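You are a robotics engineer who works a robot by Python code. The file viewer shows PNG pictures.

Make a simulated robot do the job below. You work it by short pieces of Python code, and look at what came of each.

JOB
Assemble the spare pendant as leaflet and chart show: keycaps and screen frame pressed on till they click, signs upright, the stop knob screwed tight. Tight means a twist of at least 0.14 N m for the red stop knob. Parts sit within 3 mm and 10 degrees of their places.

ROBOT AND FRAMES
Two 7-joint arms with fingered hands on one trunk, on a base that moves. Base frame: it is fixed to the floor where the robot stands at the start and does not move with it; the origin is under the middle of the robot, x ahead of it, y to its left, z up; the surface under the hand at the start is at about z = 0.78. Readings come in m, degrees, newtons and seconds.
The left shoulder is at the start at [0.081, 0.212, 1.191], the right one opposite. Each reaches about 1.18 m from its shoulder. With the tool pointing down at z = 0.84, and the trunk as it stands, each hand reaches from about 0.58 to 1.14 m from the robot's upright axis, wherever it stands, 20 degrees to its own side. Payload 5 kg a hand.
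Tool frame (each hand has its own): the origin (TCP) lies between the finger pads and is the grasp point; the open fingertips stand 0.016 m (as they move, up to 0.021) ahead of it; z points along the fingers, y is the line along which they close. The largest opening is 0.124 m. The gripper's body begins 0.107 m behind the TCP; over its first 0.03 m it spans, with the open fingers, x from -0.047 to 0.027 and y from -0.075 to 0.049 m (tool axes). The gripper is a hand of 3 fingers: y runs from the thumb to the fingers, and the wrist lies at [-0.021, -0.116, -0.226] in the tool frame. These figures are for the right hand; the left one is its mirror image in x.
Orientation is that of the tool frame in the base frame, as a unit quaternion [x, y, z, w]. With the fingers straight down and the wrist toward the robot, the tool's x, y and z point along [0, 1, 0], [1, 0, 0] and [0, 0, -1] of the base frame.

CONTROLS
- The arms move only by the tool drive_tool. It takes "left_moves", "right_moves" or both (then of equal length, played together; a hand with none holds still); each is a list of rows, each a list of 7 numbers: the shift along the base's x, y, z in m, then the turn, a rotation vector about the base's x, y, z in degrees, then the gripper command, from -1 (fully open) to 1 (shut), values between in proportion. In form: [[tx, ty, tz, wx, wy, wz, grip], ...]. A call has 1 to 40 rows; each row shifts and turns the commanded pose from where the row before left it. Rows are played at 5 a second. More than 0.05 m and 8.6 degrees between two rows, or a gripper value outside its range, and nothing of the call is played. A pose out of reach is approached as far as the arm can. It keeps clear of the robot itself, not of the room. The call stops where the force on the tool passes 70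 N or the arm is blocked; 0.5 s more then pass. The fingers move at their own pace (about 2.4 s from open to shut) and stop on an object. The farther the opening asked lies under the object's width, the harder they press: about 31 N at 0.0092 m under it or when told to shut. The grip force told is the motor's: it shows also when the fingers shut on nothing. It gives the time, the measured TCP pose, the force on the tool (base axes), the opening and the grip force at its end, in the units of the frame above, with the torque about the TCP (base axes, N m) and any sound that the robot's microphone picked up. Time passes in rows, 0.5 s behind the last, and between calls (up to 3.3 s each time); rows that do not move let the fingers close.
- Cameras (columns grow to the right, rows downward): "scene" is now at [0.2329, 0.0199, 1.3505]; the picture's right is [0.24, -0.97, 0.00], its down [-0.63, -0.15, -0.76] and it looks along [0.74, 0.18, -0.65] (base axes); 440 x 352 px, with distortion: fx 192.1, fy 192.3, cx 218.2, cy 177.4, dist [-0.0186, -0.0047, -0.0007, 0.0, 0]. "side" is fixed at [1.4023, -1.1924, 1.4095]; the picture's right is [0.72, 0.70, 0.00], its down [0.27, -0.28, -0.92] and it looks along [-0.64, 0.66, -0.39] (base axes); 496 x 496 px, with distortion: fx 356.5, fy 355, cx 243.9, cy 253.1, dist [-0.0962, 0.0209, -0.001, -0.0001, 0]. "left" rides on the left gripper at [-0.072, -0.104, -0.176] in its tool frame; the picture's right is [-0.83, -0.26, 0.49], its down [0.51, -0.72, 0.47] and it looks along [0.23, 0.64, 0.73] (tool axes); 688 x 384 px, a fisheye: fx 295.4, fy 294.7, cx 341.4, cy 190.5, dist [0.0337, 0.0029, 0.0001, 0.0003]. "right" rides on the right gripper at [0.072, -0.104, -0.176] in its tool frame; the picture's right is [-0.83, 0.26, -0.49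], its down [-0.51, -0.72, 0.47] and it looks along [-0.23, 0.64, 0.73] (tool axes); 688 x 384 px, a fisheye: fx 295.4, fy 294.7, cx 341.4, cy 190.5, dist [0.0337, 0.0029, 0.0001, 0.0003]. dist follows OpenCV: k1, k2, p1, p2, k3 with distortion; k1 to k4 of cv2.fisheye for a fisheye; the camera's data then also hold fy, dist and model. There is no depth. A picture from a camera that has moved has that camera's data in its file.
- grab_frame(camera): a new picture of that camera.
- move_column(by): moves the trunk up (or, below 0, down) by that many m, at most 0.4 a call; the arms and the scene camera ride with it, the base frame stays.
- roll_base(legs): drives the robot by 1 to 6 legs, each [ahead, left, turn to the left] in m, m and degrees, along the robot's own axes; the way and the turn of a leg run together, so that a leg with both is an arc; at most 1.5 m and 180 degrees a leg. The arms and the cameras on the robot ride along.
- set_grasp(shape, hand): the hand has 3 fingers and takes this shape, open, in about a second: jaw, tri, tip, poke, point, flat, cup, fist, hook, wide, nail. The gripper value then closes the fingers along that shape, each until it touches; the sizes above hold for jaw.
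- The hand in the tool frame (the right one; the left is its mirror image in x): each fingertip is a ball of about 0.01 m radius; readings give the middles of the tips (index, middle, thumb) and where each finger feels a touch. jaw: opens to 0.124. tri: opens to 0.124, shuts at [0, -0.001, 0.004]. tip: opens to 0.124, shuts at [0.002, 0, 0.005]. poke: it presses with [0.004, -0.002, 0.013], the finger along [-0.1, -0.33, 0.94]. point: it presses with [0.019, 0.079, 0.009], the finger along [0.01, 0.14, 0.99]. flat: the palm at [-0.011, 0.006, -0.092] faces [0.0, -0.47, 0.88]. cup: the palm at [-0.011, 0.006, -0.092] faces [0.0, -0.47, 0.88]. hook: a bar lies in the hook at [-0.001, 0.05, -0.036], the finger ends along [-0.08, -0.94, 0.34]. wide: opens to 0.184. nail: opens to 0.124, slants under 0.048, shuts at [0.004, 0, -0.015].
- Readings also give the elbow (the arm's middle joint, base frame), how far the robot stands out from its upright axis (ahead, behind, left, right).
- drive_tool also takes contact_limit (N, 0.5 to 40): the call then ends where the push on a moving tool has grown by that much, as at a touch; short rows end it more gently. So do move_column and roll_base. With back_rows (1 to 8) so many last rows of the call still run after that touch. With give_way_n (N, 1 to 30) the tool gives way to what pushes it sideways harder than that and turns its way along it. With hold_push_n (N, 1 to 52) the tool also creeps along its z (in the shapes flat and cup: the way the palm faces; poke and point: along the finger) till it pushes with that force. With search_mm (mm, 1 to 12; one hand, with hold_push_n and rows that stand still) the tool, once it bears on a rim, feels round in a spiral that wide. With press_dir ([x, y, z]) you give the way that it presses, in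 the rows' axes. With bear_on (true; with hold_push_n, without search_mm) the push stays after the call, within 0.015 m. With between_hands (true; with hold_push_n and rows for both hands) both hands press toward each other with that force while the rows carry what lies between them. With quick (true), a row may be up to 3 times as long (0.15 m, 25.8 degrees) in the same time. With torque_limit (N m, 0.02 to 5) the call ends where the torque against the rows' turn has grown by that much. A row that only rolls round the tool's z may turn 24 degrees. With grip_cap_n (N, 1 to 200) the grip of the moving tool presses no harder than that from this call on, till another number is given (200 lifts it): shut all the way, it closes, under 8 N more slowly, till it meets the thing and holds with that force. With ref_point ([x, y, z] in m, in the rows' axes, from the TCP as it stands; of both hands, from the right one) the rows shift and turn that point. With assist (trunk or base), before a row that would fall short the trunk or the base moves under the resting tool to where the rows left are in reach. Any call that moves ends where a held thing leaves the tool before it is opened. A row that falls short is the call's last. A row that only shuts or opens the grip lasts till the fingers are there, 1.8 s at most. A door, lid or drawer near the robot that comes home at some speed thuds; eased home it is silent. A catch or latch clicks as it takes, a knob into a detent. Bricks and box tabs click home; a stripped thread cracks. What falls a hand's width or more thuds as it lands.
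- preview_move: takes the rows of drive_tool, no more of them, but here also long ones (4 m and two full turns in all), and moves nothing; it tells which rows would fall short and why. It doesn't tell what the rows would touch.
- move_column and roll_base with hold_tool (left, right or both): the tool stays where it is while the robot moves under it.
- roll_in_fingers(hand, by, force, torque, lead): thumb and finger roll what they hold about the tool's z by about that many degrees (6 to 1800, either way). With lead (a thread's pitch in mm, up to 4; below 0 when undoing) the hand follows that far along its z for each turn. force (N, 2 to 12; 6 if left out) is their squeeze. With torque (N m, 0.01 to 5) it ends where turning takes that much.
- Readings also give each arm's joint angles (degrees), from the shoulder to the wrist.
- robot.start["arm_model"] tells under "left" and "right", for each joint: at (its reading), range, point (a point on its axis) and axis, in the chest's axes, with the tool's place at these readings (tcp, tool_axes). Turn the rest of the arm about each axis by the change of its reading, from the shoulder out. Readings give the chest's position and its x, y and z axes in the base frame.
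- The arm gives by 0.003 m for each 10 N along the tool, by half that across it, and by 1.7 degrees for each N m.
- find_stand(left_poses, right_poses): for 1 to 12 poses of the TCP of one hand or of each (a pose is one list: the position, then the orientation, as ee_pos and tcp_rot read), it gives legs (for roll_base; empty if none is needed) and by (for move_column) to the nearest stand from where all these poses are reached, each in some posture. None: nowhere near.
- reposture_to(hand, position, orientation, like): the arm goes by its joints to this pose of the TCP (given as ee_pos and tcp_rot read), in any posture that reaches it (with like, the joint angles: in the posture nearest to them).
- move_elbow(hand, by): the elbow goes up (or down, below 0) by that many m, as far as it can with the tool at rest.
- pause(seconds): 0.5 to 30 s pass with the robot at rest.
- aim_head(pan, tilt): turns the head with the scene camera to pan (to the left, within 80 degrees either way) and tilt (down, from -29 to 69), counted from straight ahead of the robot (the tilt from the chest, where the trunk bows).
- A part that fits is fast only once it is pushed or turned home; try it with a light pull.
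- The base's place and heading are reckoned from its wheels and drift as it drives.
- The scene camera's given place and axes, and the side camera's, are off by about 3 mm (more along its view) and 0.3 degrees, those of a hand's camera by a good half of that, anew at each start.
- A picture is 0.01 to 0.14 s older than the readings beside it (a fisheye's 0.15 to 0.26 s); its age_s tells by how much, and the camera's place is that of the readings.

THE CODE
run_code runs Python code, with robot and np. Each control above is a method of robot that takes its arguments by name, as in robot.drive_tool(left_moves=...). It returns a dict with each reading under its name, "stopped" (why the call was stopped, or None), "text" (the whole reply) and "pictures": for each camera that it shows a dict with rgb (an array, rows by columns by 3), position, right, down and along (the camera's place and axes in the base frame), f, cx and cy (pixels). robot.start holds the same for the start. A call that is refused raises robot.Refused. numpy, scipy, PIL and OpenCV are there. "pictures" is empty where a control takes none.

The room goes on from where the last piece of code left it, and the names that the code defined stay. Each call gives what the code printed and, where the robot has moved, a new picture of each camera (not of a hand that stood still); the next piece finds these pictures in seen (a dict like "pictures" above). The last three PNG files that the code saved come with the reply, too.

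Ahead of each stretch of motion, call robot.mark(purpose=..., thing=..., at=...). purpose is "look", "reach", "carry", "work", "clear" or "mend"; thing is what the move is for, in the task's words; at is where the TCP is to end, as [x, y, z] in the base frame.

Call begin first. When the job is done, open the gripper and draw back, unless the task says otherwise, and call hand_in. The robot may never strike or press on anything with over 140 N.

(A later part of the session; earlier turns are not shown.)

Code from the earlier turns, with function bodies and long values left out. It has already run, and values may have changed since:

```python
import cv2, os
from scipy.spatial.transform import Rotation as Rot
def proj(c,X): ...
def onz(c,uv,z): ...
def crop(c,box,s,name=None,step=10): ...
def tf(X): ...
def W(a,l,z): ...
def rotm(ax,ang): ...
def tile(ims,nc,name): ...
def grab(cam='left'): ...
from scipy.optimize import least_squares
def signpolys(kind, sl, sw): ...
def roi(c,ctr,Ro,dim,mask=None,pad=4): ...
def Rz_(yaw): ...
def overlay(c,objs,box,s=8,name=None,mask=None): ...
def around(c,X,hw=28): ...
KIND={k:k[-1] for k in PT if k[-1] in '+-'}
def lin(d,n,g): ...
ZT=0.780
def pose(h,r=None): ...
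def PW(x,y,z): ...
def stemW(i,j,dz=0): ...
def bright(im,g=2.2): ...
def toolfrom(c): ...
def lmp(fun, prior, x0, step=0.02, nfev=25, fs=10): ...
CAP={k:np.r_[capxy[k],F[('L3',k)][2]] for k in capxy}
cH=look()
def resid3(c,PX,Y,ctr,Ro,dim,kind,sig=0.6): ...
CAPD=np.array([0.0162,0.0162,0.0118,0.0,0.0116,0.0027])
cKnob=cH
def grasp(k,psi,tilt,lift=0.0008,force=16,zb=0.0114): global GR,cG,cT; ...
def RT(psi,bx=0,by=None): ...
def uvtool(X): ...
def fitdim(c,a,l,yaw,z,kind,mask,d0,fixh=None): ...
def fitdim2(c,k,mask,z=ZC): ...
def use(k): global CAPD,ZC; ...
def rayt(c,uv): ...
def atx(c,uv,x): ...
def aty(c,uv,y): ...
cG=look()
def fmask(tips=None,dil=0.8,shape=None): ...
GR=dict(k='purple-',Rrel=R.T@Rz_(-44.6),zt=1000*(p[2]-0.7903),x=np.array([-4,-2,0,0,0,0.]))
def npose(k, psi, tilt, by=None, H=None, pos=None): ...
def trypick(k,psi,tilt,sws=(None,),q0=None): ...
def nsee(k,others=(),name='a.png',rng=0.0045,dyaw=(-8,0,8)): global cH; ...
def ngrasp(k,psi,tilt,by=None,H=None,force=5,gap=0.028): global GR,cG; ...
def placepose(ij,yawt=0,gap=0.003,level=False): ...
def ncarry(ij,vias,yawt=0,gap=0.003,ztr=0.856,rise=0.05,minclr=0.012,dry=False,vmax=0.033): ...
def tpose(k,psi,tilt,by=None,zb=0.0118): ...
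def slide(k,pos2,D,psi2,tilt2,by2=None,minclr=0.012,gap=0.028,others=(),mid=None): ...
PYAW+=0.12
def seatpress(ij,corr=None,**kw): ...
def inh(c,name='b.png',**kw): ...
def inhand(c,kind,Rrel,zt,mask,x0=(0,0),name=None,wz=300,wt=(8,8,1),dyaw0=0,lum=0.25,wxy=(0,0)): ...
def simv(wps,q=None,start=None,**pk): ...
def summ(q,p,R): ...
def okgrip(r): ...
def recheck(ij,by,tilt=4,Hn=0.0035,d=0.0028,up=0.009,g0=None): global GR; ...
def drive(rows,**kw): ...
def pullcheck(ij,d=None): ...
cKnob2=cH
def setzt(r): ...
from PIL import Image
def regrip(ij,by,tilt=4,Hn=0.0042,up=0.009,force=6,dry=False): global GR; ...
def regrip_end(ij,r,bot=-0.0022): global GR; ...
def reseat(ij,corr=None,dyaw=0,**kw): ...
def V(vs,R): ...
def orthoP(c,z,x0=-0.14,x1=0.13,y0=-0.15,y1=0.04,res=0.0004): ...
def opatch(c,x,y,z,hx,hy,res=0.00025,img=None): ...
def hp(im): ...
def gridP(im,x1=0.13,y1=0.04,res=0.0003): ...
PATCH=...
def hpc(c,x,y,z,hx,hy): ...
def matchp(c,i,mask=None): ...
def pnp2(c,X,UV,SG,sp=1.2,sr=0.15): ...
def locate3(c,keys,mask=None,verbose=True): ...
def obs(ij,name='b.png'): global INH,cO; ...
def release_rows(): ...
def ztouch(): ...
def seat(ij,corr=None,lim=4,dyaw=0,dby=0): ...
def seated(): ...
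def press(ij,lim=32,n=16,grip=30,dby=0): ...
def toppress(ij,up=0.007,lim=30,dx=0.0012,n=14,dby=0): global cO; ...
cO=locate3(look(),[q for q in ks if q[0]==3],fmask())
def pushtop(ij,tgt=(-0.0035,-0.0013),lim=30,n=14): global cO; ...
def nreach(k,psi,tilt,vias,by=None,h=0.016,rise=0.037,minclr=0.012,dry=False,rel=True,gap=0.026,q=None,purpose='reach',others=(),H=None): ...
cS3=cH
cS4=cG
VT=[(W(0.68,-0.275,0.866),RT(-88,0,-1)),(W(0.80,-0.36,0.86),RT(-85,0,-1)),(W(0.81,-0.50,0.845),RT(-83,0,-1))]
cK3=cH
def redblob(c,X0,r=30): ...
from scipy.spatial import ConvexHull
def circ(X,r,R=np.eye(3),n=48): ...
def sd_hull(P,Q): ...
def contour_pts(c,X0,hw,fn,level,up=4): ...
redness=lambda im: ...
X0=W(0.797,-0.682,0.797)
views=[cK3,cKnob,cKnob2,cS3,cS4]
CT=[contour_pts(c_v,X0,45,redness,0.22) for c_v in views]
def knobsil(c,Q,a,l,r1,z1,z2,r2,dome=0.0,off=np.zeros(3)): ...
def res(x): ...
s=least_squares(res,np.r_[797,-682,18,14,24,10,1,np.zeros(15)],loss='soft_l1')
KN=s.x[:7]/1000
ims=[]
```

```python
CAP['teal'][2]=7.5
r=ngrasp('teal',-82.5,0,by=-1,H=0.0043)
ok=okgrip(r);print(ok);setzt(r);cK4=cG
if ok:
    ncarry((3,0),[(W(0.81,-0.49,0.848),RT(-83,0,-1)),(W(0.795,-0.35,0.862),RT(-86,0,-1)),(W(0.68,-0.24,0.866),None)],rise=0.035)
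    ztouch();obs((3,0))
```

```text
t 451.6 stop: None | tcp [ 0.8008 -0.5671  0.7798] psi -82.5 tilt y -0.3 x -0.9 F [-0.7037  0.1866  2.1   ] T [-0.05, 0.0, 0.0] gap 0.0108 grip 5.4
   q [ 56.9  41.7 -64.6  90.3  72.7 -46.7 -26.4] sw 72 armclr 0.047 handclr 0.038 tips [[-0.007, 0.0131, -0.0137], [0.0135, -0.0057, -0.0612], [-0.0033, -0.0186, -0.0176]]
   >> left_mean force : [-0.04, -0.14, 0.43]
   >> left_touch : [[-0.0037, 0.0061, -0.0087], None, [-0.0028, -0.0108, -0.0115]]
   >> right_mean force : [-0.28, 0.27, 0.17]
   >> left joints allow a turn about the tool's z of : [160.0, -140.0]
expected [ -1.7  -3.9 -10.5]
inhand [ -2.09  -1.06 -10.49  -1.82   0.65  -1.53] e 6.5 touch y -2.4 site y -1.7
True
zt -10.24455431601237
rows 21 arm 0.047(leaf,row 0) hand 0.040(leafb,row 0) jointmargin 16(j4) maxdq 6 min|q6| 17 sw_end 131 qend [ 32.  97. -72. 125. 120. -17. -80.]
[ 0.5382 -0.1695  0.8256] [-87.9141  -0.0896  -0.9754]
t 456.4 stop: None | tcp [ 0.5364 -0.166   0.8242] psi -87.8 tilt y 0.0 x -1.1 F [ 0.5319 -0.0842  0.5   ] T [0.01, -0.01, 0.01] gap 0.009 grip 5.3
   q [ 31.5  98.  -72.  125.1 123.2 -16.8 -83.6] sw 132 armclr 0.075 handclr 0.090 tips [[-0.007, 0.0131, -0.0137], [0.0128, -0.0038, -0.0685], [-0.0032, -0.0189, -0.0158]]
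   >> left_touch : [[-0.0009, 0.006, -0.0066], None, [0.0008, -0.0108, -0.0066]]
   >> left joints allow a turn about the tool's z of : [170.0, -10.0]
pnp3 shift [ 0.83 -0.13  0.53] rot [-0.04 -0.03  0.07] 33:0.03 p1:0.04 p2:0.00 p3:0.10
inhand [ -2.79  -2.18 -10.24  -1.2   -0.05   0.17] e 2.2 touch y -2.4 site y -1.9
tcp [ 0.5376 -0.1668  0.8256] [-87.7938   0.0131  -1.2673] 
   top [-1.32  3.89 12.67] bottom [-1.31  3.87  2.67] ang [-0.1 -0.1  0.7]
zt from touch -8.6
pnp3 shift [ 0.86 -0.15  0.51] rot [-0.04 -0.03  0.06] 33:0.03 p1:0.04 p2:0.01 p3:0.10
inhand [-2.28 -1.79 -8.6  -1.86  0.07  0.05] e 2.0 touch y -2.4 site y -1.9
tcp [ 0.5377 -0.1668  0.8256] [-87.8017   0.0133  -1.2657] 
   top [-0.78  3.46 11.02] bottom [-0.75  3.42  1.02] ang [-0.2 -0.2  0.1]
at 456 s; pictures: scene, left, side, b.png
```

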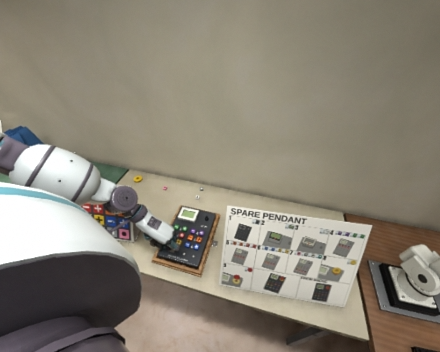

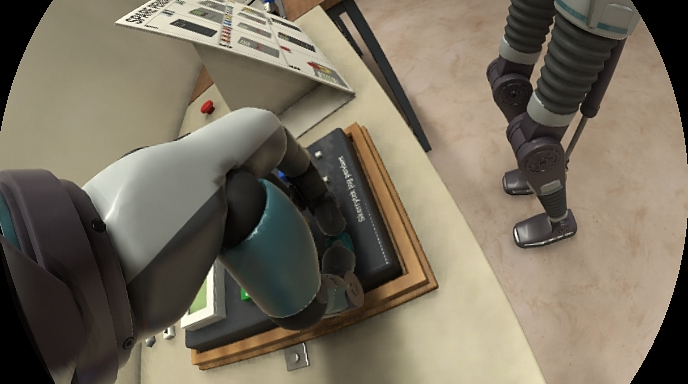

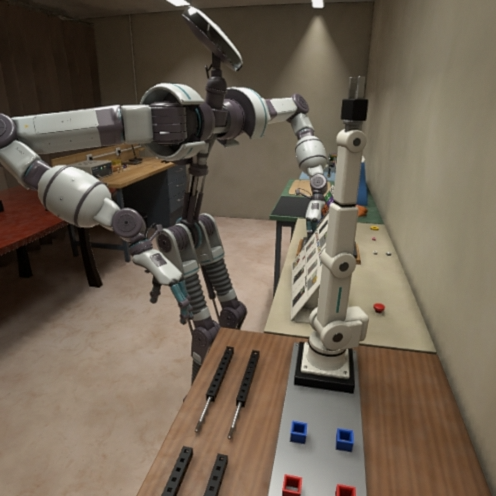

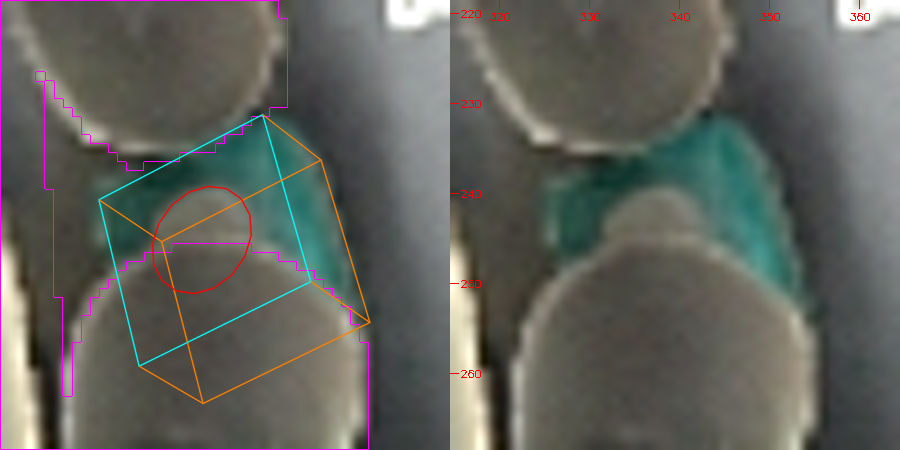

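```python
m=fmask();ims=[]
for i in range(len(PATCH)):
    mm=matchp(cO,i,None);print(i,None if mm is None else (round(mm[3],2),np.round(np.array(mm[4])*1000,2)),matchp(cO,i,m) is not None)
im=bright(cO['rgb'],1.3).copy();im[m]=(im[m]*0.6+np.array([80,0,80])).astype(np.uint8)
im=cv2.resize(im[100:384,150:460],None,fx=4,fy=4,interpolation=cv2.INTER_CUBIC)
for p_ in PATCH:
    u=(proj(cO,PW(*p_[:3]))-[150,100]+0.5)*4;cv2.circle(im,(int(u[0]),int(u[1])),4,(255,0,0),1)
Image.fromarray(im).save('a.png')
```

```text
0 None False
1 (0.83, array([ 0.01, -0.05], dtype=float32)) True
2 (0.9, array([-0.  ,  0.01], dtype=float32)) True
3 (0.88, array([-0.04,  0.14], dtype=float32)) True
4 None False
5 None False
6 (0.95, array([ 0.42, -0.62], dtype=float32)) False
7 (0.82, array([ 0.54, -0.29], dtype=float32)) False
at 456 s; pictures: a.png
```

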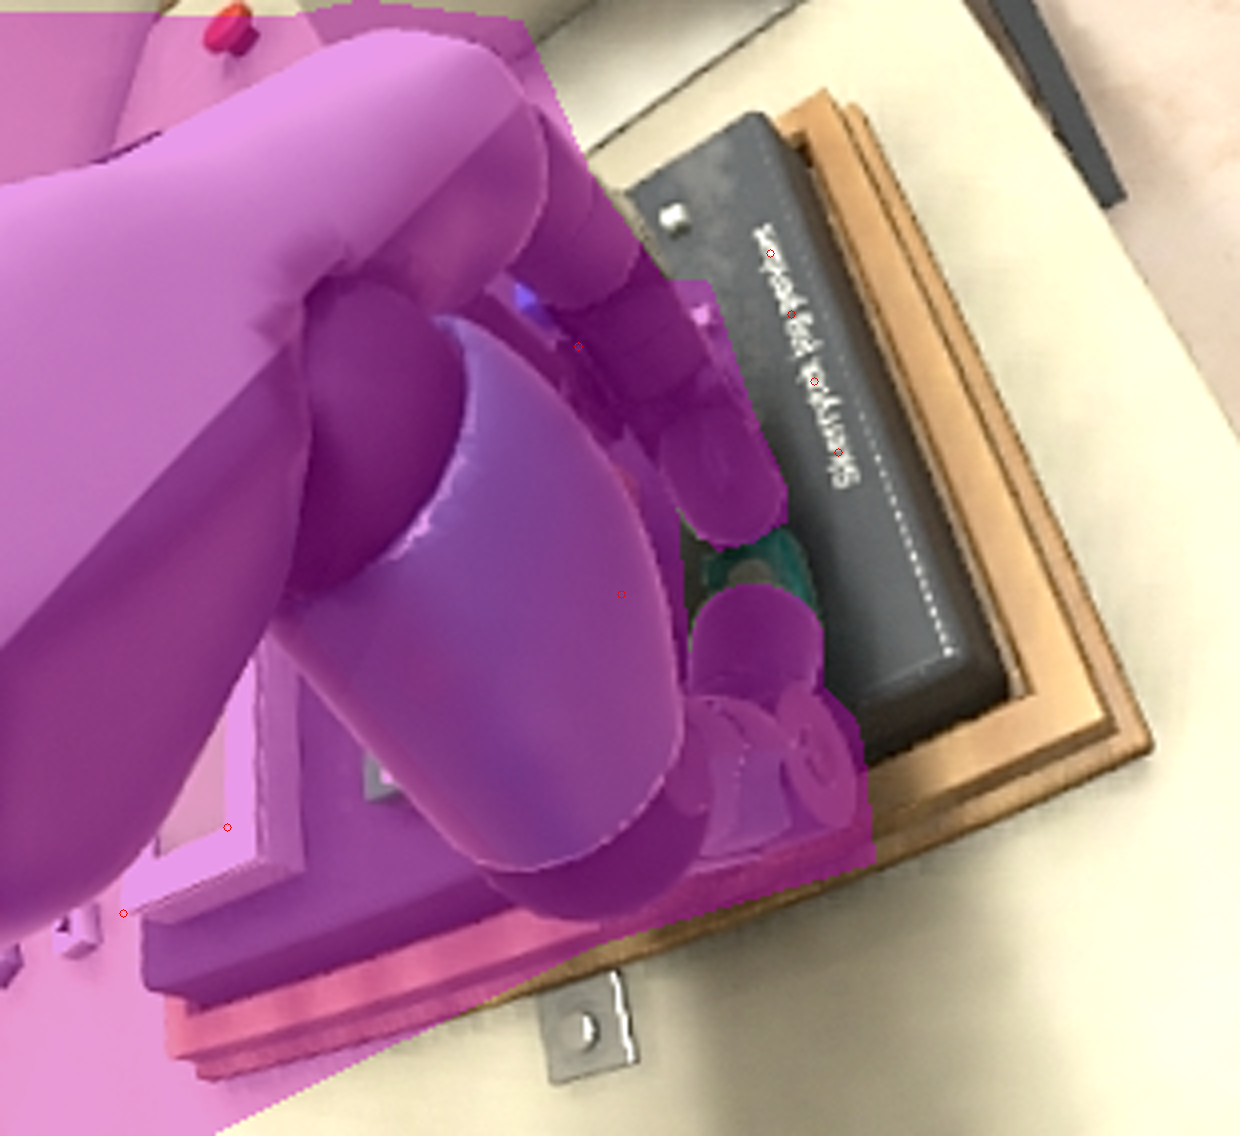

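```python
_matchp0=matchp
def matchp(c,i,mask=None):
    m=_matchp0(c,i,None if i>=6 else mask)
    if m and i>=6 and m[3]<0.8: return None
    return m
PATCH[6]=PATCH[6][:5]+(0.45,);PATCH[7]=PATCH[7][:5]+(0.6,)
def seat(ij,corr=None,lim=4,dyaw=0,dby=0):
    top,bot,ang=INH;p,R=pose('left')
    off=(0.4*top+0.6*bot)[:2] if corr is None else np.array(corr)
    d=-Rz_(PYAW)@np.r_[off,0]/1000
    w=np.array([0,0,dyaw])+R[:,0]*dby
    arm=R@(GR['X']+[0,0,CAPD[2]]);d=d-np.cross(np.radians(w),arm)
    dz=float(np.clip(1.6-bot[2],-1.0,0.6))
    n=int(np.ceil((bot[2]+dz+3.0+3.0)/0.8))
    rows=lin(d+[0,0,dz/1000],1,1);rows[0][3:6]=[float(x) for x in w]
    rows+=lin([0,0,-0.0008*n],n,1)
    r=drive(rows,contact_limit=lim)
    return obs(ij)
top,bot,ang=obs((3,0))
seat((3,0),(0.5*(top[0]+bot[0])+0.1,0.5*(top[1]+bot[1])))
if seated(): press((3,0))
```

```text
pnp3 shift [ 0.91 -0.03  0.53] rot [-0.07  0.04  0.11] 33:0.04 p1:0.04 p2:0.02 p3:0.10 p6:0.38
inhand [-2.37 -1.77 -8.6  -1.15 -0.1   0.04] e 2.2 touch y -2.4 site y -1.9
tcp [ 0.5376 -0.1667  0.8255] [-87.7497  -0.06    -1.2971] 
   top [-0.93  3.51 11.01] bottom [-0.94  3.46  1.01] ang [-0.3  0.1  0.8]
t 459.0 stop: stopped in row 10 (left hand): the force on the tool changed by as much as was asked; the commanded pose now lies on the row's line, as far along as the tool got | tcp [ 0.5383 -0.1712  0.8208] psi -87.8 tilt y -0.1 x -1.1 F [ 0.0347 -0.1371  1.1   ] T [0.01, 0.01, 0.01] gap 0.0091 grip 4.8
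   q [ 30.8  97.2 -71.1 125.  121.  -16.7 -81.3] sw 132 armclr 0.073 handclr 0.090 tips [[-0.007, 0.0131, -0.0137], [0.0128, -0.0038, -0.0685], [-0.0032, -0.0189, -0.0158]]
   >> left_touch : [[-0.0002, 0.0061, -0.0074], None, [-0.0007, -0.0111, -0.0072]]
   >> left joints allow a turn about the tool's z of : [170.0, -10.0]
   >> stopped in row 10 (left hand) : the force on the tool changed by as much as was asked; the commanded pose now lies on the row's line, as far along as the tool got
pnp3 shift [ 0.67 -0.29 -0.5 ] rot [-0.02  0.04  0.07] 33:0.07 p1:0.09 p2:0.10 p3:0.15 p6:0.24 p7:0.18
inhand [-1.94 -1.71 -8.6  -3.12 -0.07  0.1 ] e 2.0 touch y -2.5 site y -1.9
tcp [ 0.5383 -0.1704  0.8209] [-87.8203  -0.1035  -1.1386] 
   top [ 0.2  -0.19  6.34] bottom [ 0.18 -0.2  -3.66] ang [-0.1  0.1 -1.2]
t 461.7 stop: stopped in row 11 (left hand): the force on the tool changed by as much as was asked; the commanded pose now lies on the row's line, as far along as the tool got | tcp [ 0.5369 -0.1706  0.819 ] psi -87.9 tilt y -0.0 x -0.9 F [-0.0198  0.9432  6.1   ] T [0.03, 0.09, -0.02] gap 0.008 grip 29.7
   q [ 30.7  97.1 -71.1 124.8 120.8 -16.6 -81.3] sw 132 armclr 0.074 handclr 0.090 tips [[-0.0062, 0.0131, -0.0129], [0.0129, -0.0031, -0.0716], [-0.0023, -0.0178, -0.0173]]
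   >> left_touch : [[0.0003, 0.0059, -0.0059], None, [0.0016, -0.0113, -0.0078]]
   >> left joints allow a turn about the tool's z of : [170.0, -10.0]
   >> heard : snap
   >> stopped in row 11 (left hand) : the force on the tool changed by as much as was asked; the commanded pose now lies on the row's line, as far along as the tool got
!!!! HEARD snap
torque table [ 0.07  0.06 -0.02]
pnp3 shift [ 0.73  0.86 -0.47] rot [-0.06  0.07  0.13] 33:0.04 p1:0.06 p2:0.07 p3:0.05 p6:0.38 p7:0.18
inhand [-0.39 -1.12 -8.6  -2.34 -0.05 -0.13] e 2.0 touch y -2.7 site y -1.3
tcp [ 0.5371 -0.1706  0.8189] [-87.7847  -0.14    -1.1294] 
   top [ 0.56 -0.98  4.41] bottom [ 0.54 -1.03 -5.59] ang [-0.3  0.1 -0.4]
SNAPPED teal [-0.5, 0.8, 6.1]
at 462 s; pictures: scene, left, side, b.png
```

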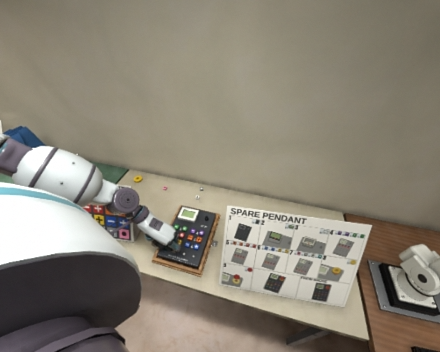

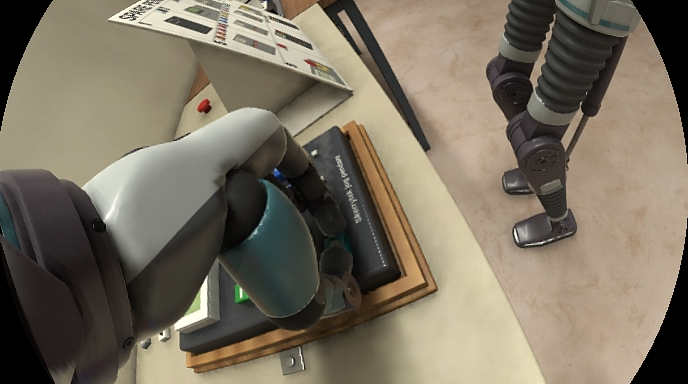

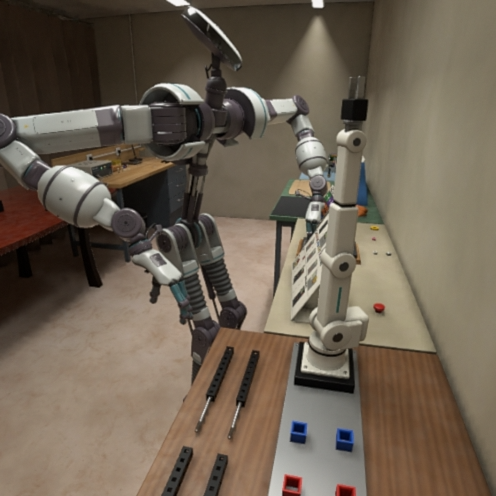

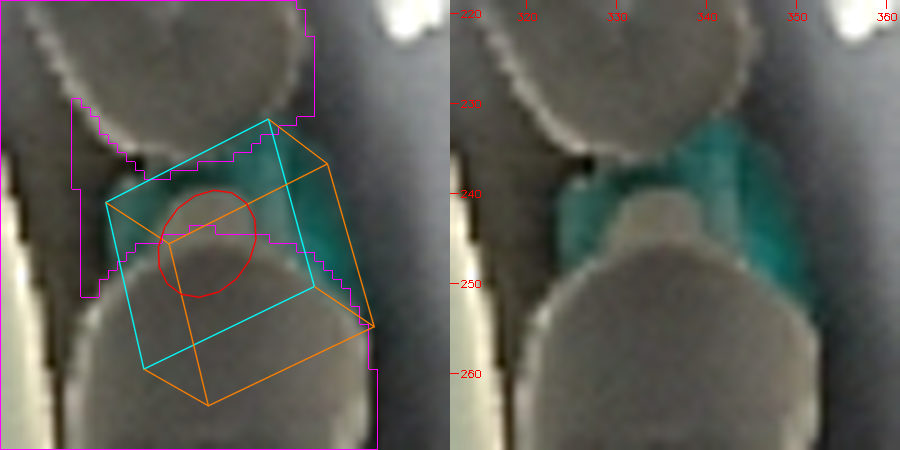

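```python
print(CAP['white'],CAP['gray'],CAP['pink'])
for tilt in (0,5,10):
    q2,s2=nreach('white',-80,tilt,[(W(0.69,-0.19,0.868),RT(-85,tilt/2,1)),(W(0.79,-0.185,0.866),RT(-82,tilt,2))],by=2,dry=True)
```

```text
[ 0.8341 -0.1821  9.5293] [ 0.8935 -0.1848 26.8497] [0.8463 0.0013 0.7512]
rows 13 arm 0.032(chart,row 12) hand 0.052(wall,row 11) jointmargin 16(j4) maxdq 6 min|q6| 17 sw_end 95 qend [ 43.  71. -53.  88. 107. -47. -65.]
rows 2 arm 0.019(chart,row 1) hand 0.052(wall,row 0) jointmargin 56(j5) maxdq 1 min|q6| 47 sw_end 95 qend [ 43.  70. -53.  86. 107. -47. -66.]
rows 13 arm 0.029(chart,row 12) hand 0.066(wall,row 11) jointmargin 16(j4) maxdq 5 min|q6| 17 sw_end 97 qend [ 41.  73. -53.  91. 104. -42. -64.]
rows 2 arm 0.016(chart,row 1) hand 0.066(wall,row 0) jointmargin 53(j4) maxdq 1 min|q6| 41 sw_end 97 qend [ 41.  72. -53.  90. 104. -41. -65.]
rows 13 arm 0.027(chart,row 12) hand 0.073(wall,row 11) jointmargin 16(j4) maxdq 5 min|q6| 17 sw_end 99 qend [ 40.  74. -53.  94. 100. -36. -63.]
rows 2 arm 0.014(chart,row 1) hand 0.073(wall,row 0) jointmargin 50(j4) maxdq 1 min|q6| 35 sw_end 99 qend [ 39.  73. -54.  93. 100. -35. -64.]
at 462 s; pictures: none, as the robot has not moved
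```

```python
nreach('white',-80.5,0,[(W(0.69,-0.19,0.868),RT(-85,0,1)),(W(0.79,-0.185,0.866),RT(-82,0,2))],by=2,H=0.004,others=('gray',))
```

```text
rows 13 arm 0.032(chart,row 12) hand 0.052(wall,row 11) jointmargin 16(j4) maxdq 6 min|q6| 17 sw_end 95 qend [ 43.  71. -53.  88. 107. -48. -65.]
rows 2 arm 0.020(chart,row 1) hand 0.052(wall,row 0) jointmargin 56(j5) maxdq 1 min|q6| 47 sw_end 95 qend [ 43.  70. -53.  86. 107. -47. -67.]
t 466.8 stop: None | tcp [ 0.8387 -0.1835  0.7962] psi -80.8 tilt y 0.0 x 2.1 F [-0.4807  0.1701  0.6   ] T [0.02, 0.01, 0.02] gap 0.0258 grip 0.1
   q [ 43.4  71.  -53.   87.6 107.4 -47.9 -65.5] sw 95 armclr 0.033 handclr 0.049 tips [[-0.0039, 0.0232, -0.0131], [0.0117, -0.0051, -0.057], [-0.0014, -0.0241, -0.0171]]
   >> left joints allow a turn about the tool's z of : [140.0, -30.0]
code24:36: RuntimeWarning: Mean of empty slice.
  m=PX.mean(0);x=(PX-m)/15;bg=1-sil
numpy/_core/_methods.py:136: RuntimeWarning: invalid value encountered in divide
  ret = um.true_divide(
numpy/_core/fromnumeric.py:3860: RuntimeWarning: Mean of empty slice.
  return _methods._mean(a, axis=axis, dtype=dtype,
numpy/_core/_methods.py:144: RuntimeWarning: invalid value encountered in scalar divide
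  ret = ret.dtype.type(ret / rcount)
gray [ 0.889  -0.1893 18.8497     nan] was [ 0.8935 -0.1848 26.8497] tool [48.9 14.3  5.2]
white [ 0.8334 -0.1821  8.5496 17.4406] was [ 0.8341 -0.1821  9.5293] tool [-4.8 -1.8  5.8]
at 467 s; pictures: scene, left, side, a.png
```

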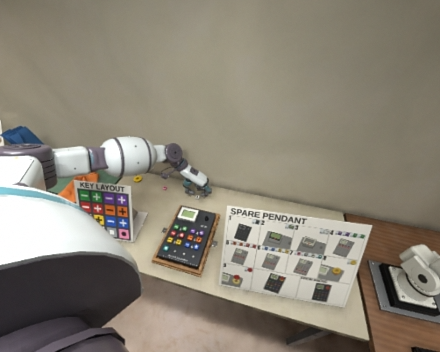

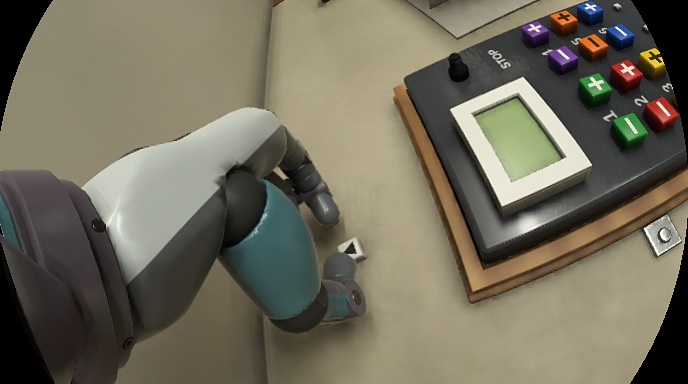

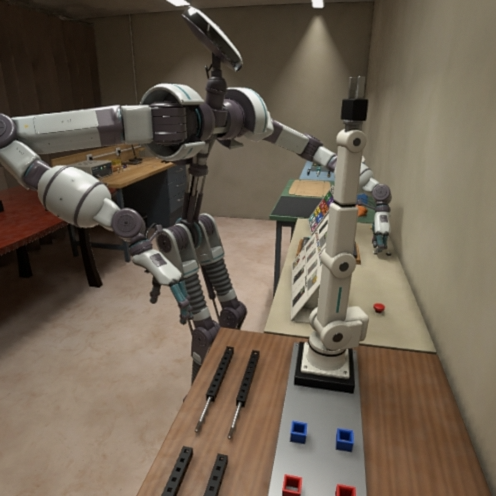

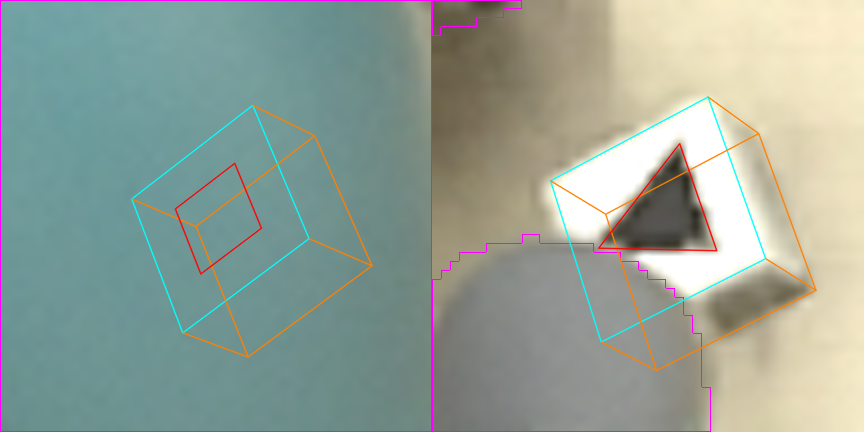

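```python
CAP['gray']=np.array([0.8935,-0.1848,26.85]);cS5=cH;CAP['white'][2]=9.2
r=ngrasp('white',-80.8,0,by=2,H=0.0041)
ok=okgrip(r);print(ok);setzt(r)
if ok:
    ncarry((3,1),[(W(0.785,-0.187,0.868),RT(-83,0,2)),(W(0.67,-0.197,0.864),None)],rise=0.068,gap=0.004)
    ztouch();obs((3,1))
```

```text
t 469.4 stop: None | tcp [ 0.8346 -0.1836  0.7777] psi -80.7 tilt y 0.0 x 2.1 F [ 1.0638 -0.1685  1.    ] T [-0.01, 0.03, 0.0] gap 0.0103 grip 5.5
   q [ 42.3  70.  -53.1  86.7 107.2 -47.  -66.5] sw 95 armclr 0.019 handclr 0.053 tips [[-0.0067, 0.0132, -0.0137], [0.0135, -0.0052, -0.0606], [-0.0033, -0.0192, -0.0176]]
   >> left_mean force : [-0.41, -0.03, 0.39]
   >> left_touch : [[-0.0038, 0.0063, -0.0101], None, [-0.0025, -0.01, -0.0111]]
   >> right_mean force : [0.02, 0.15, 0.1]
   >> left joints allow a turn about the tool's z of : [140.0, -30.0]
expected [ -1.5  -2.7 -11.2]
inhand [ -0.9   -1.74 -11.22   1.58   4.25   1.52] e 10.0 touch y -1.9 site y -2.0
True
zt -10.3
rows 15 arm 0.030(chart,row 0) hand 0.053(wall,row 0) jointmargin 13(j4) maxdq 5 min|q6| 21 sw_end 125 qend [ 28.  94. -64. 128.  94. -21. -55.]
[ 0.5372 -0.2057  0.8258] [-90.9114   0.0334   2.0796]
t 473.1 stop: None | tcp [ 0.538  -0.2051  0.8269] psi -90.7 tilt y 0.1 x 2.0 F [ 0.1189  0.3948 -1.    ] T [-0.02, 0.02, -0.01] gap 0.0072 grip 5.1
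   q [ 24.4  94.5 -60.8 128.3  94.7 -20.7 -54.8] sw 125 armclr 0.091 handclr 0.098 tips [[-0.0056, 0.011, -0.0134], [0.013, -0.0031, -0.0686], [-0.003, -0.0177, -0.0161]]
   >> left_touch : [[-0.0047, 0.0049, -0.011], None, [-0.0006, -0.0112, -0.0065]]
   >> left joints allow a turn about the tool's z of : [180.0, 0.0]
pnp3 shift [-0.09  1.64  0.58] rot [-0.03  0.04  0.09] p0:0.07 p1:0.11 p2:0.05 p3:0.08 p6:0.22 p7:0.18
inhand [ -0.39  -1.47 -10.31  -1.65  -0.33  -0.64] e 5.4 touch y -3.1 site y -2.4
tcp [ 0.5381 -0.2045  0.827 ] [-90.6599   0.1587   1.95  ] 
   top [ 1.41  1.   14.21] bottom [1.37 0.87 4.21] ang [-0.8  0.2 -2.8]
zt from touch -10.3
pnp3 shift [-0.1   1.64  0.59] rot [-0.03  0.04  0.09] p0:0.07 p1:0.11 p2:0.06 p3:0.08 p6:0.23 p7:0.17
inhand [ -0.38  -1.46 -10.31  -1.6   -0.34  -0.61] e 5.4 touch y -3.1 site y -2.4
tcp [ 0.5381 -0.2045  0.827 ] [-90.6586   0.1598   1.9511] 
   top [ 1.41  0.99 14.22] bottom [1.37 0.86 4.22] ang [-0.7  0.2 -2.7]
at 473 s; pictures: scene, left, side, b.png
```

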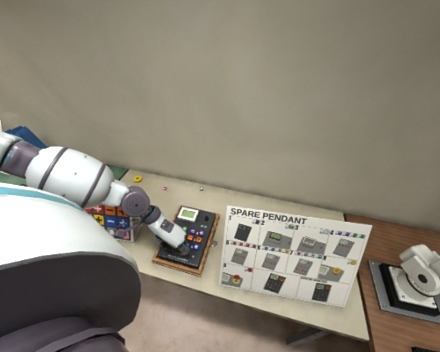

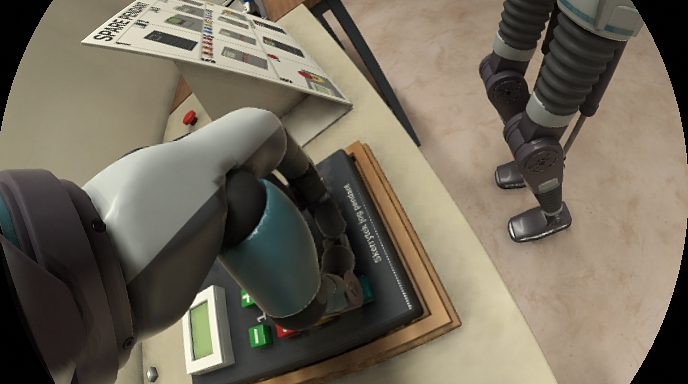

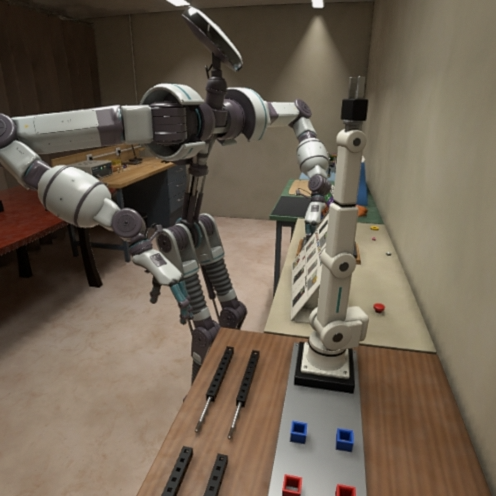

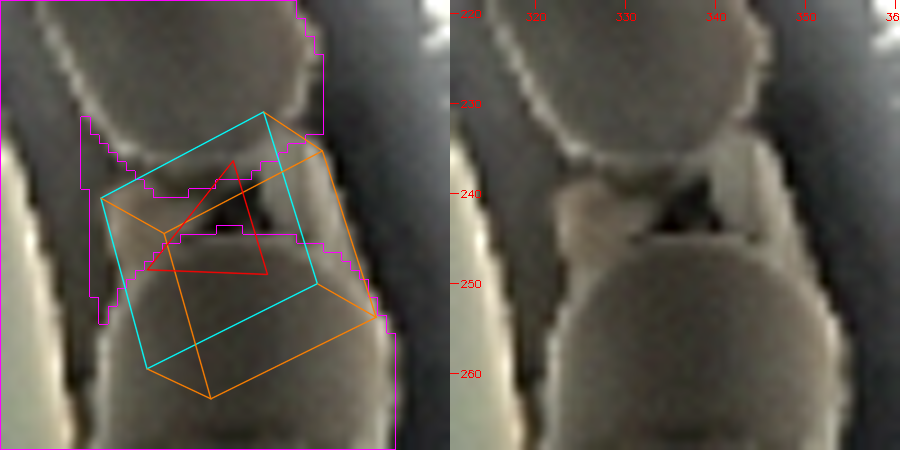

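```python
ims=[crop(bright(cG['rgb'],1.0),(312,218,362,268),10),crop(bright(cO['rgb'],2.0),(312,218,362,268),10)]
tile(ims,2,'a.png')
```

```text
at 473 s; pictures: a.png
```

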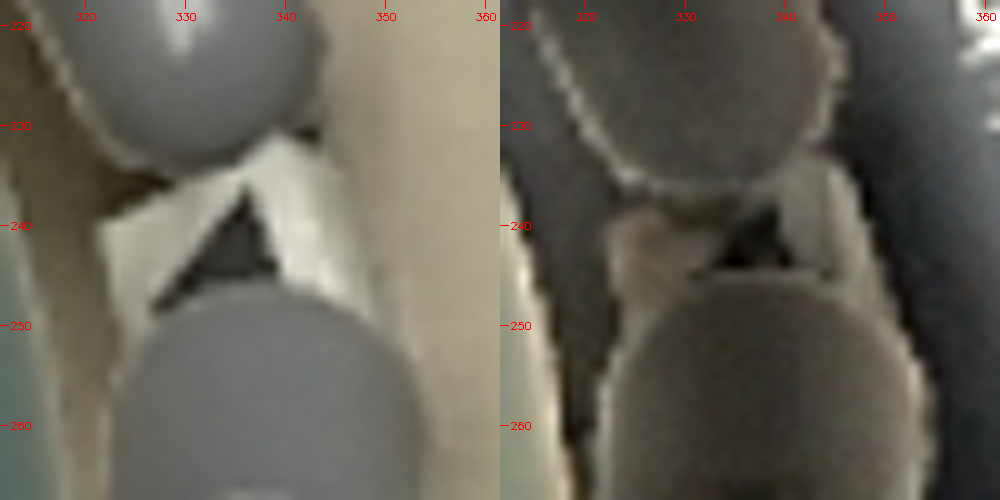

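```python
def freefit(c,k,Rrel,x0,mask,wz=2,wt=(0.5,0.5,0.5),lum=1,wxy=(0,2)):
    p,R=toolfrom(c);kind=KIND[k]
    f=c['rgb'].astype(float);Y_=f.mean(2,keepdims=True);cc=dict(c);cc['rgb']=(f-Y_)*(1.5 if lum<1 else 1)+lum*Y_
    def geo(x): return p+R@np.array(x[:3])/1000,R@Rot.from_rotvec(np.radians([x[5],x[4],0])).as_matrix()@Rrel@rotm([0,0,1],np.radians(x[3]))
    x=np.array(x0,float)
    for it in range(2):
        PX,Y=roi(cc,*geo(x),CAPD,mask,pad=4)
        x,e=lmp(lambda x:resid3(cc,PX,Y,*geo(x),CAPD,kind,0.7),lambda x:[(x[2]-x0[2])*wz,x[4]*wt[0],x[5]*wt[1],x[3]*wt[2],(x[0]-x0[0])*wxy[0],(x[1]-x0[1])*wxy[1]],x,nfev=25)
    return x,e,geo(x)
use('white');m=fmask();ims=[];out=[]
for x0 in ([-1.5,-2,-9,0,0,0],[-1.5,-2,-9,0,12,0],[-1.5,-2,-9,0,-12,0],[-1.5,-2,-9,0,0,15],[-1.5,-2,-9,0,0,-15],[-1.5,-3,-9,0,-12,-15]):
    x,e,(X,Ro)=freefit(cO,'white',GR['Rrel'],x0,m);print(np.round(x,1),'%.2f'%e)
    cb=dict(cO);cb['rgb']=bright(cO['rgb'],2.0);ims.append(overlay(cb,[(X,Ro,CAPD,KIND['white'])],(314,220,362,266),9))
tile(ims,3,'a.png')
x,e,(X,Ro)=freefit(cG,'white',GR['Rrel'],[-1.5,-2,-11,0,0,0],fmask(tips=[[-0.0067,0.0132,-0.0137],[0,0,0],[-0.0033,-0.0192,-0.0176]]));print('at grasp',np.round(x,1),e)
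```

```text
[ -3.7  -6.4 -16.3  -2.6   7.7  -8.6] 5.04
[ -4.3  -7.1 -17.4  -2.3   8.9  -8.6] 5.03
[  0.4   0.  -10.6   1.2  -8.6   8. ] 4.30
[ -4.3  -7.2 -17.4  -2.2   9.   -8.6] 5.02
[ -4.3  -7.1 -17.4  -2.3   9.   -8.6] 5.03
[ -2.1  -4.2 -13.7  -2.8   2.1  -5. ] 4.98
at grasp [ -1.7  -2.9 -13.1   1.9   4.4   2.9] 10.268418181531288
at 473 s; pictures: a.png
```

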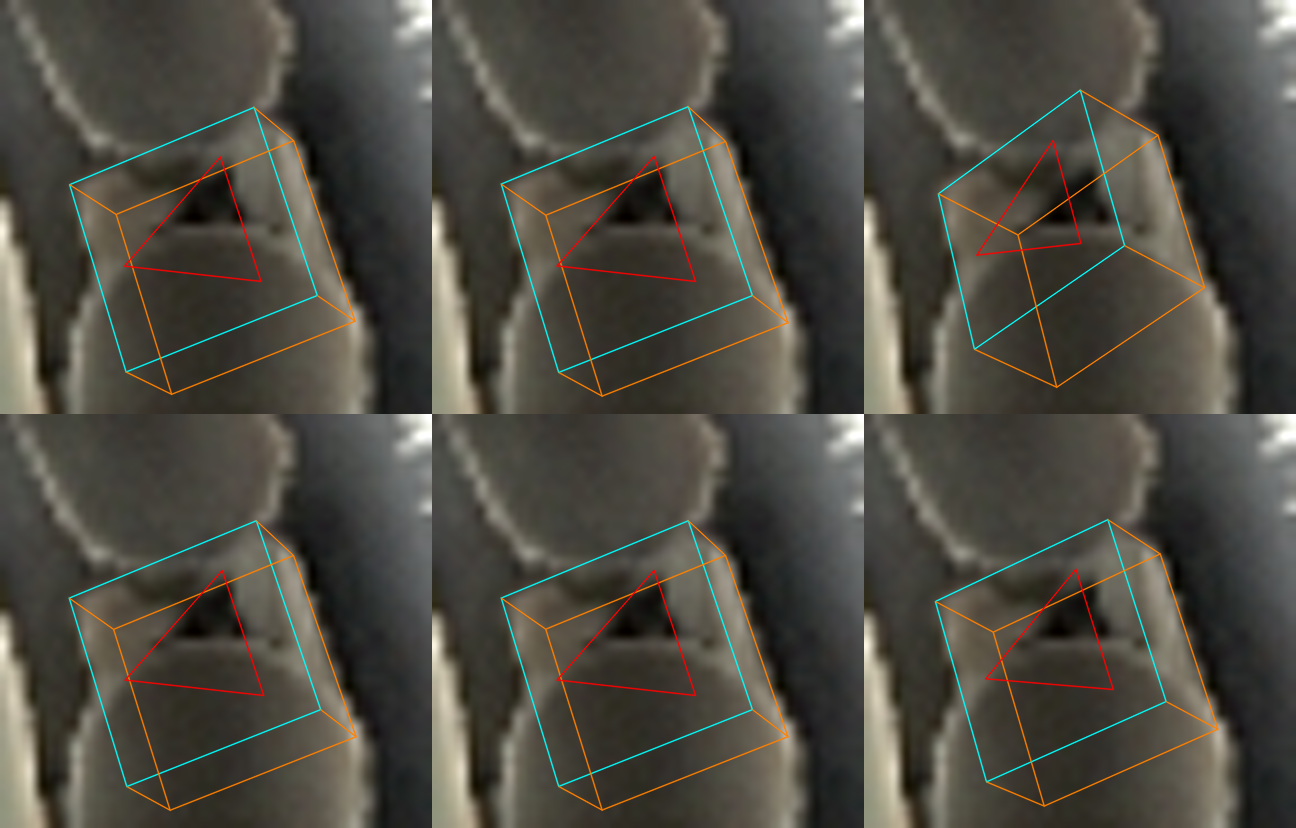

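```python
acc=np.mean([grab()['rgb'].astype(np.float32) for _ in range(8)],0)
def enh(img,box,s=18,lo=None,hi=None):
    x0,y0,x1,y1=box;a=img[y0:y1,x0:x1].astype(np.float32);lo=np.percentile(a,1) if lo is None else lo;hi=np.percentile(a,97) if hi is None else hi
    b=np.clip((img.astype(np.float32)-lo)/(hi-lo)*255,0,255).astype(np.uint8);return crop(b,box,s,None,5)
tile([enh(cG['rgb'],(317,224,357,260)),enh(acc,(317,224,357,260),hi=95)],2,'a.png')
```

```text
at 473 s; pictures: a.png
```

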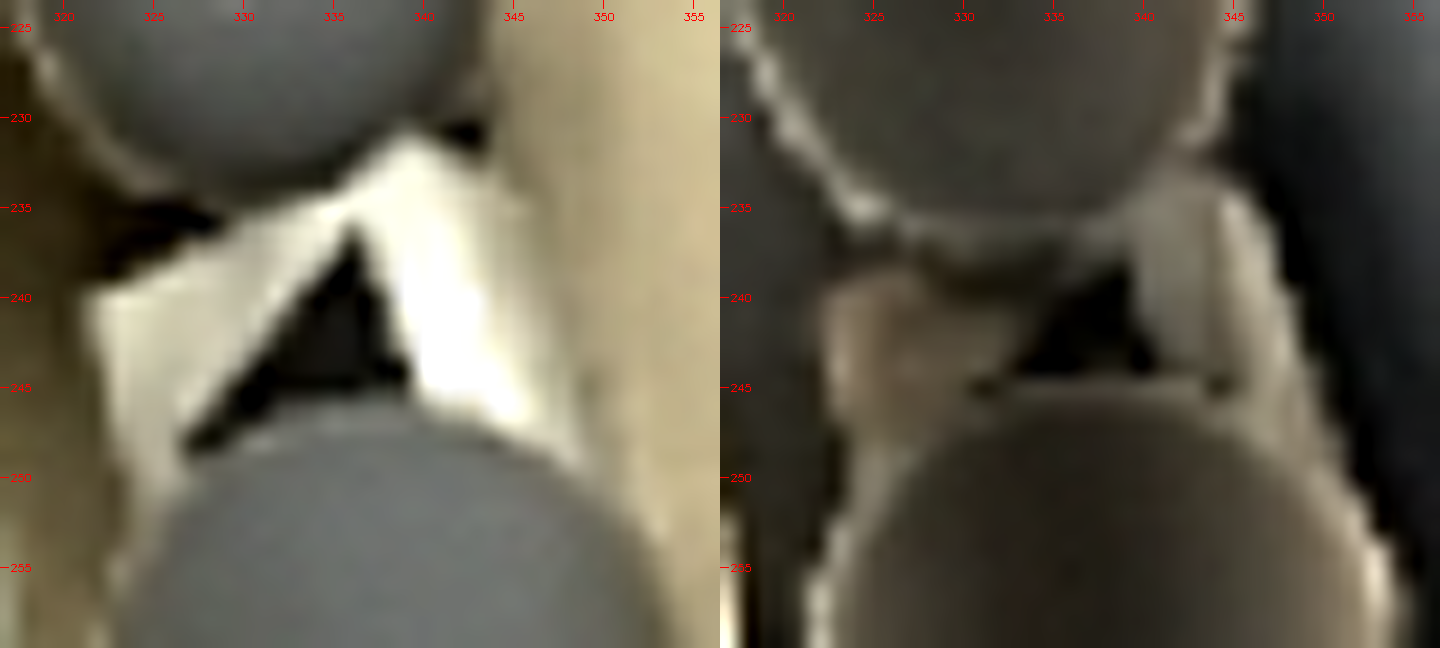

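```python
print(signpolys(KIND['white'],CAPD[4],CAPD[5]))
def ptfit(c,Rrel,pts,lines,x0,sig=(9,0.8,1.0,30,30,30),dim=None):
    p,R=toolfrom(c)
    def geo(x): return p+R@np.array(x[:3])/1000,R@Rot.from_rotvec(np.radians([x[5],x[4],0])).as_matrix()@Rrel@rotm([0,0,1],np.radians(x[3]))
    def f(x):
        X,Ro=geo(x);o=[]
        for P,uv,sg in pts: o+=list((proj(c,X+Ro@np.array(P)/1000)-uv)/sg)
        for P1,P2,uv,sg in lines:
            u1,u2=proj(c,X+Ro@np.array(P1)/1000),proj(c,X+Ro@np.array(P2)/1000);d=(u2-u1)/np.linalg.norm(u2-u1);e=np.array(uv)-u1;o.append((d[0]*e[1]-d[1]*e[0])/sg)
        return np.r_[o,(x-np.array(x0))/np.array(sig)]
    s=least_squares(f,x0);J=s.jac;return s.x,np.sqrt(np.diag(np.linalg.inv(J.T@J))),s.fun,geo(s.x)
sp=signpolys(KIND['white'],CAPD[4],CAPD[5])[0]*1000;print(sp)
h=7.95
```

```text
[array([[ 0.0056,  0.    ],
       [-0.0042,  0.0053],
       [-0.0042, -0.0053]])]
[[ 5.616  0.   ]
 [-4.212  5.265]
 [-4.212 -5.265]]
at 473 s; pictures: none, as the robot has not moved
```

```python
A_c,B_c,C_c,T_c=(h,-h,0),(-h,-h,0),(-h,-h,-10),(-4.212,-5.265,0)
xg,sg_,fg,gg=ptfit(cG,GR['Rrel'],[(A_c,(321.2,239.9),0.6),(B_c,(339.6,230.6),0.7),(T_c,(336,235.3),0.6),(C_c,(346.3,234.3),1.2)],
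   [(T_c,(5.616,0,0),(326.7,247.7),0.4),(T_c,(5.616,0,0),(331.5,241.3),0.4),(T_c,(-4.212,5.265,0),(339.3,244.5),0.4),(A_c,(h,h,0),(323.3,250),0.5),(C_c,(-h,h,-10),(350,247),1.2)],[-1.5,-2,-11,0,0,0])
print(np.round(xg,1),np.round(sg_,1),np.round(fg,1))
xc,sc_,fc,gc=ptfit(cO,GR['Rrel'],[(A_c,(322.1,239.3),0.7),(B_c,(343.4,232.4),0.9),(T_c,(338.8,237.2),0.8),(C_c,(346.8,235),1.0)],
   [(T_c,(5.616,0,0),(332.3,244),0.5),(T_c,(-4.212,5.265,0),(340.7,244),0.5),(A_c,(h,h,0),(323.2,248),0.5),(C_c,(-h,h,-10),(350.4,249),0.5),(B_c,(-h,h,0),(344.6,243),1.0)],[-1.5,-2.4,-9,0,0,0])
print(np.round(xc,1),np.round(sc_,1),np.round(fc,1))
ca=dict(cO);ca['rgb']=np.clip((acc-10)*3,0,255).astype(np.uint8)
tile([overlay(cG,[(*gg,CAPD,KIND['white'])],(314,222,360,266),14),overlay(ca,[(*gc,CAPD,KIND['white'])],(314,222,360,266),14)],2,'a.png')
```

```text
[ -0.9  -1.7 -11.5  -0.4   2.4  -1.3] [0.4 0.5 0.8 2.2 2.7 4.2] [-0.4 -0.  -0.  -0.5  0.2  0.6 -0.6  0.4 -0.3  0.3 -0.6  1.3 -0.2  0.1  0.4 -0.5 -0.   0.1 -0. ]
[ -1.   -2.4  -9.5  -7.5   7.6 -12.7] [0.4 0.5 0.8 2.6 2.8 4.6] [ 0.2 -0.2 -1.   0.1 -0.3  0.5 -0.4  0.2 -0.1 -0.9  2.2 -0.6  0.7  0.1 -0.1 -0.5 -0.2  0.3 -0.4]
at 473 s; pictures: a.png
```

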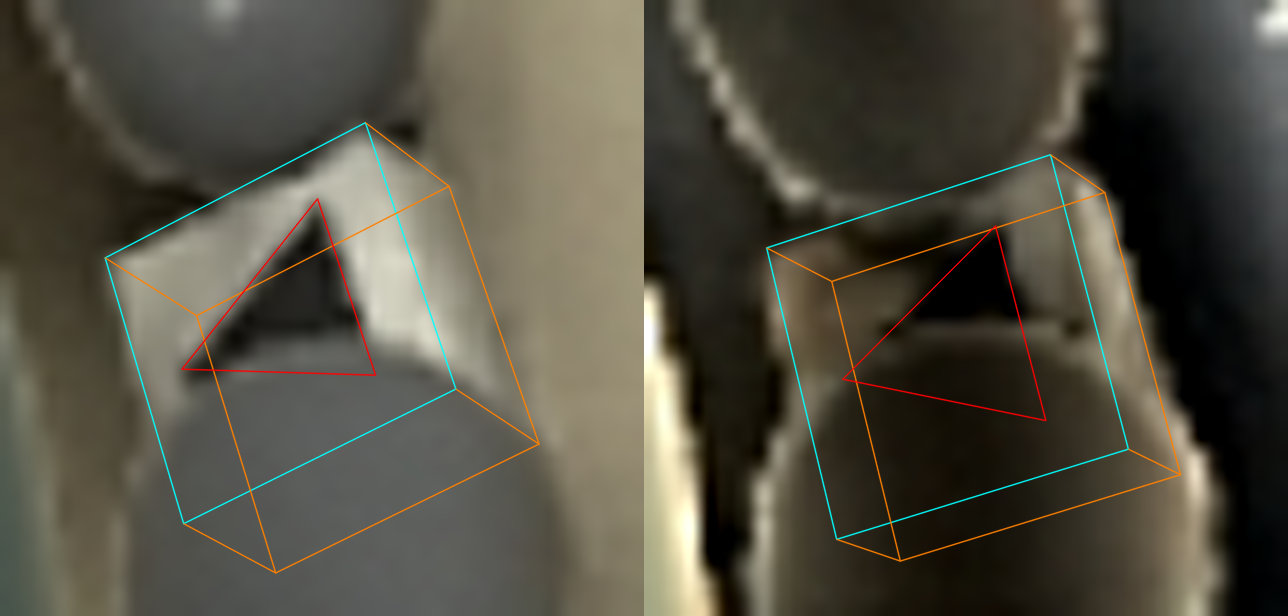

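```python
pts=[(A_c,(322.1,239.3),0.7),(B_c,(343.4,232.4),0.9),(T_c,(338.8,237.2),0.8),(C_c,(346.8,235),1.0)]
lns=[(T_c,(5.616,0,0),(332.3,244),0.5),(T_c,(-4.212,5.265,0),(340.7,244),0.5),(A_c,(h,h,0),(323.2,248),0.5),(C_c,(-h,h,-10),(350.4,249),0.5),(B_c,(-h,h,0),(344.6,243),1.0)]
ims=[]
for x0,sig in (([-1.5,-2.4,-9,-1.5,0,0],(9,0.8,1.5,1.5,30,30)),([-1.5,-2.4,-9,-1.5,0,0],(9,0.8,1.5,30,30,1)),([-1.5,-2.9,-12,-1.5,0,12],(9,0.8,1.5,30,30,1)),([-1.5,-2.4,-9,-1.5,0,0],(9,0.8,1.5,1.5,30,1)),([-1.5,-2.4,-9,-1.5,0,0],(9,0.8,1.5,30,1,30)),([-1.5,-2.4,-9,-1.5,0,-25],(9,1.5,2,30,30,1))):
    x,sg_,f_,g_=ptfit(cO,GR['Rrel'],pts,lns,x0,sig);print(np.round(x,1),'chi2 %.1f'%(f_@f_))
    ims.append(overlay(ca,[(*g_,CAPD,KIND['white'])],(314,222,360,266),9))
tile(ims,3,'a.png')
r=robot.grab_frame(camera='scene');cs_=r['pictures']['scene'];print(proj(cs_,stemW(3,1)))
```

```text
[-1.3 -2.5 -9.9 -3.   9.9 -8.2] chi2 12.6
[ -1.3  -2.3 -10.4  -3.7   8.6  -0.6] chi2 15.8
[ -2.4  -2.9 -12.7  -0.3   8.8  10.9] chi2 33.5
[ -1.4  -2.3 -10.3  -2.2   9.3  -0.5] chi2 16.5
[ -0.7  -2.6  -9.6 -11.4   1.  -15.3] chi2 16.2
[ -1.1  -3.2  -9.9 -11.2   6.1 -24.5] chi2 14.4
[175.886 252.597]
at 473 s; pictures: a.png
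```

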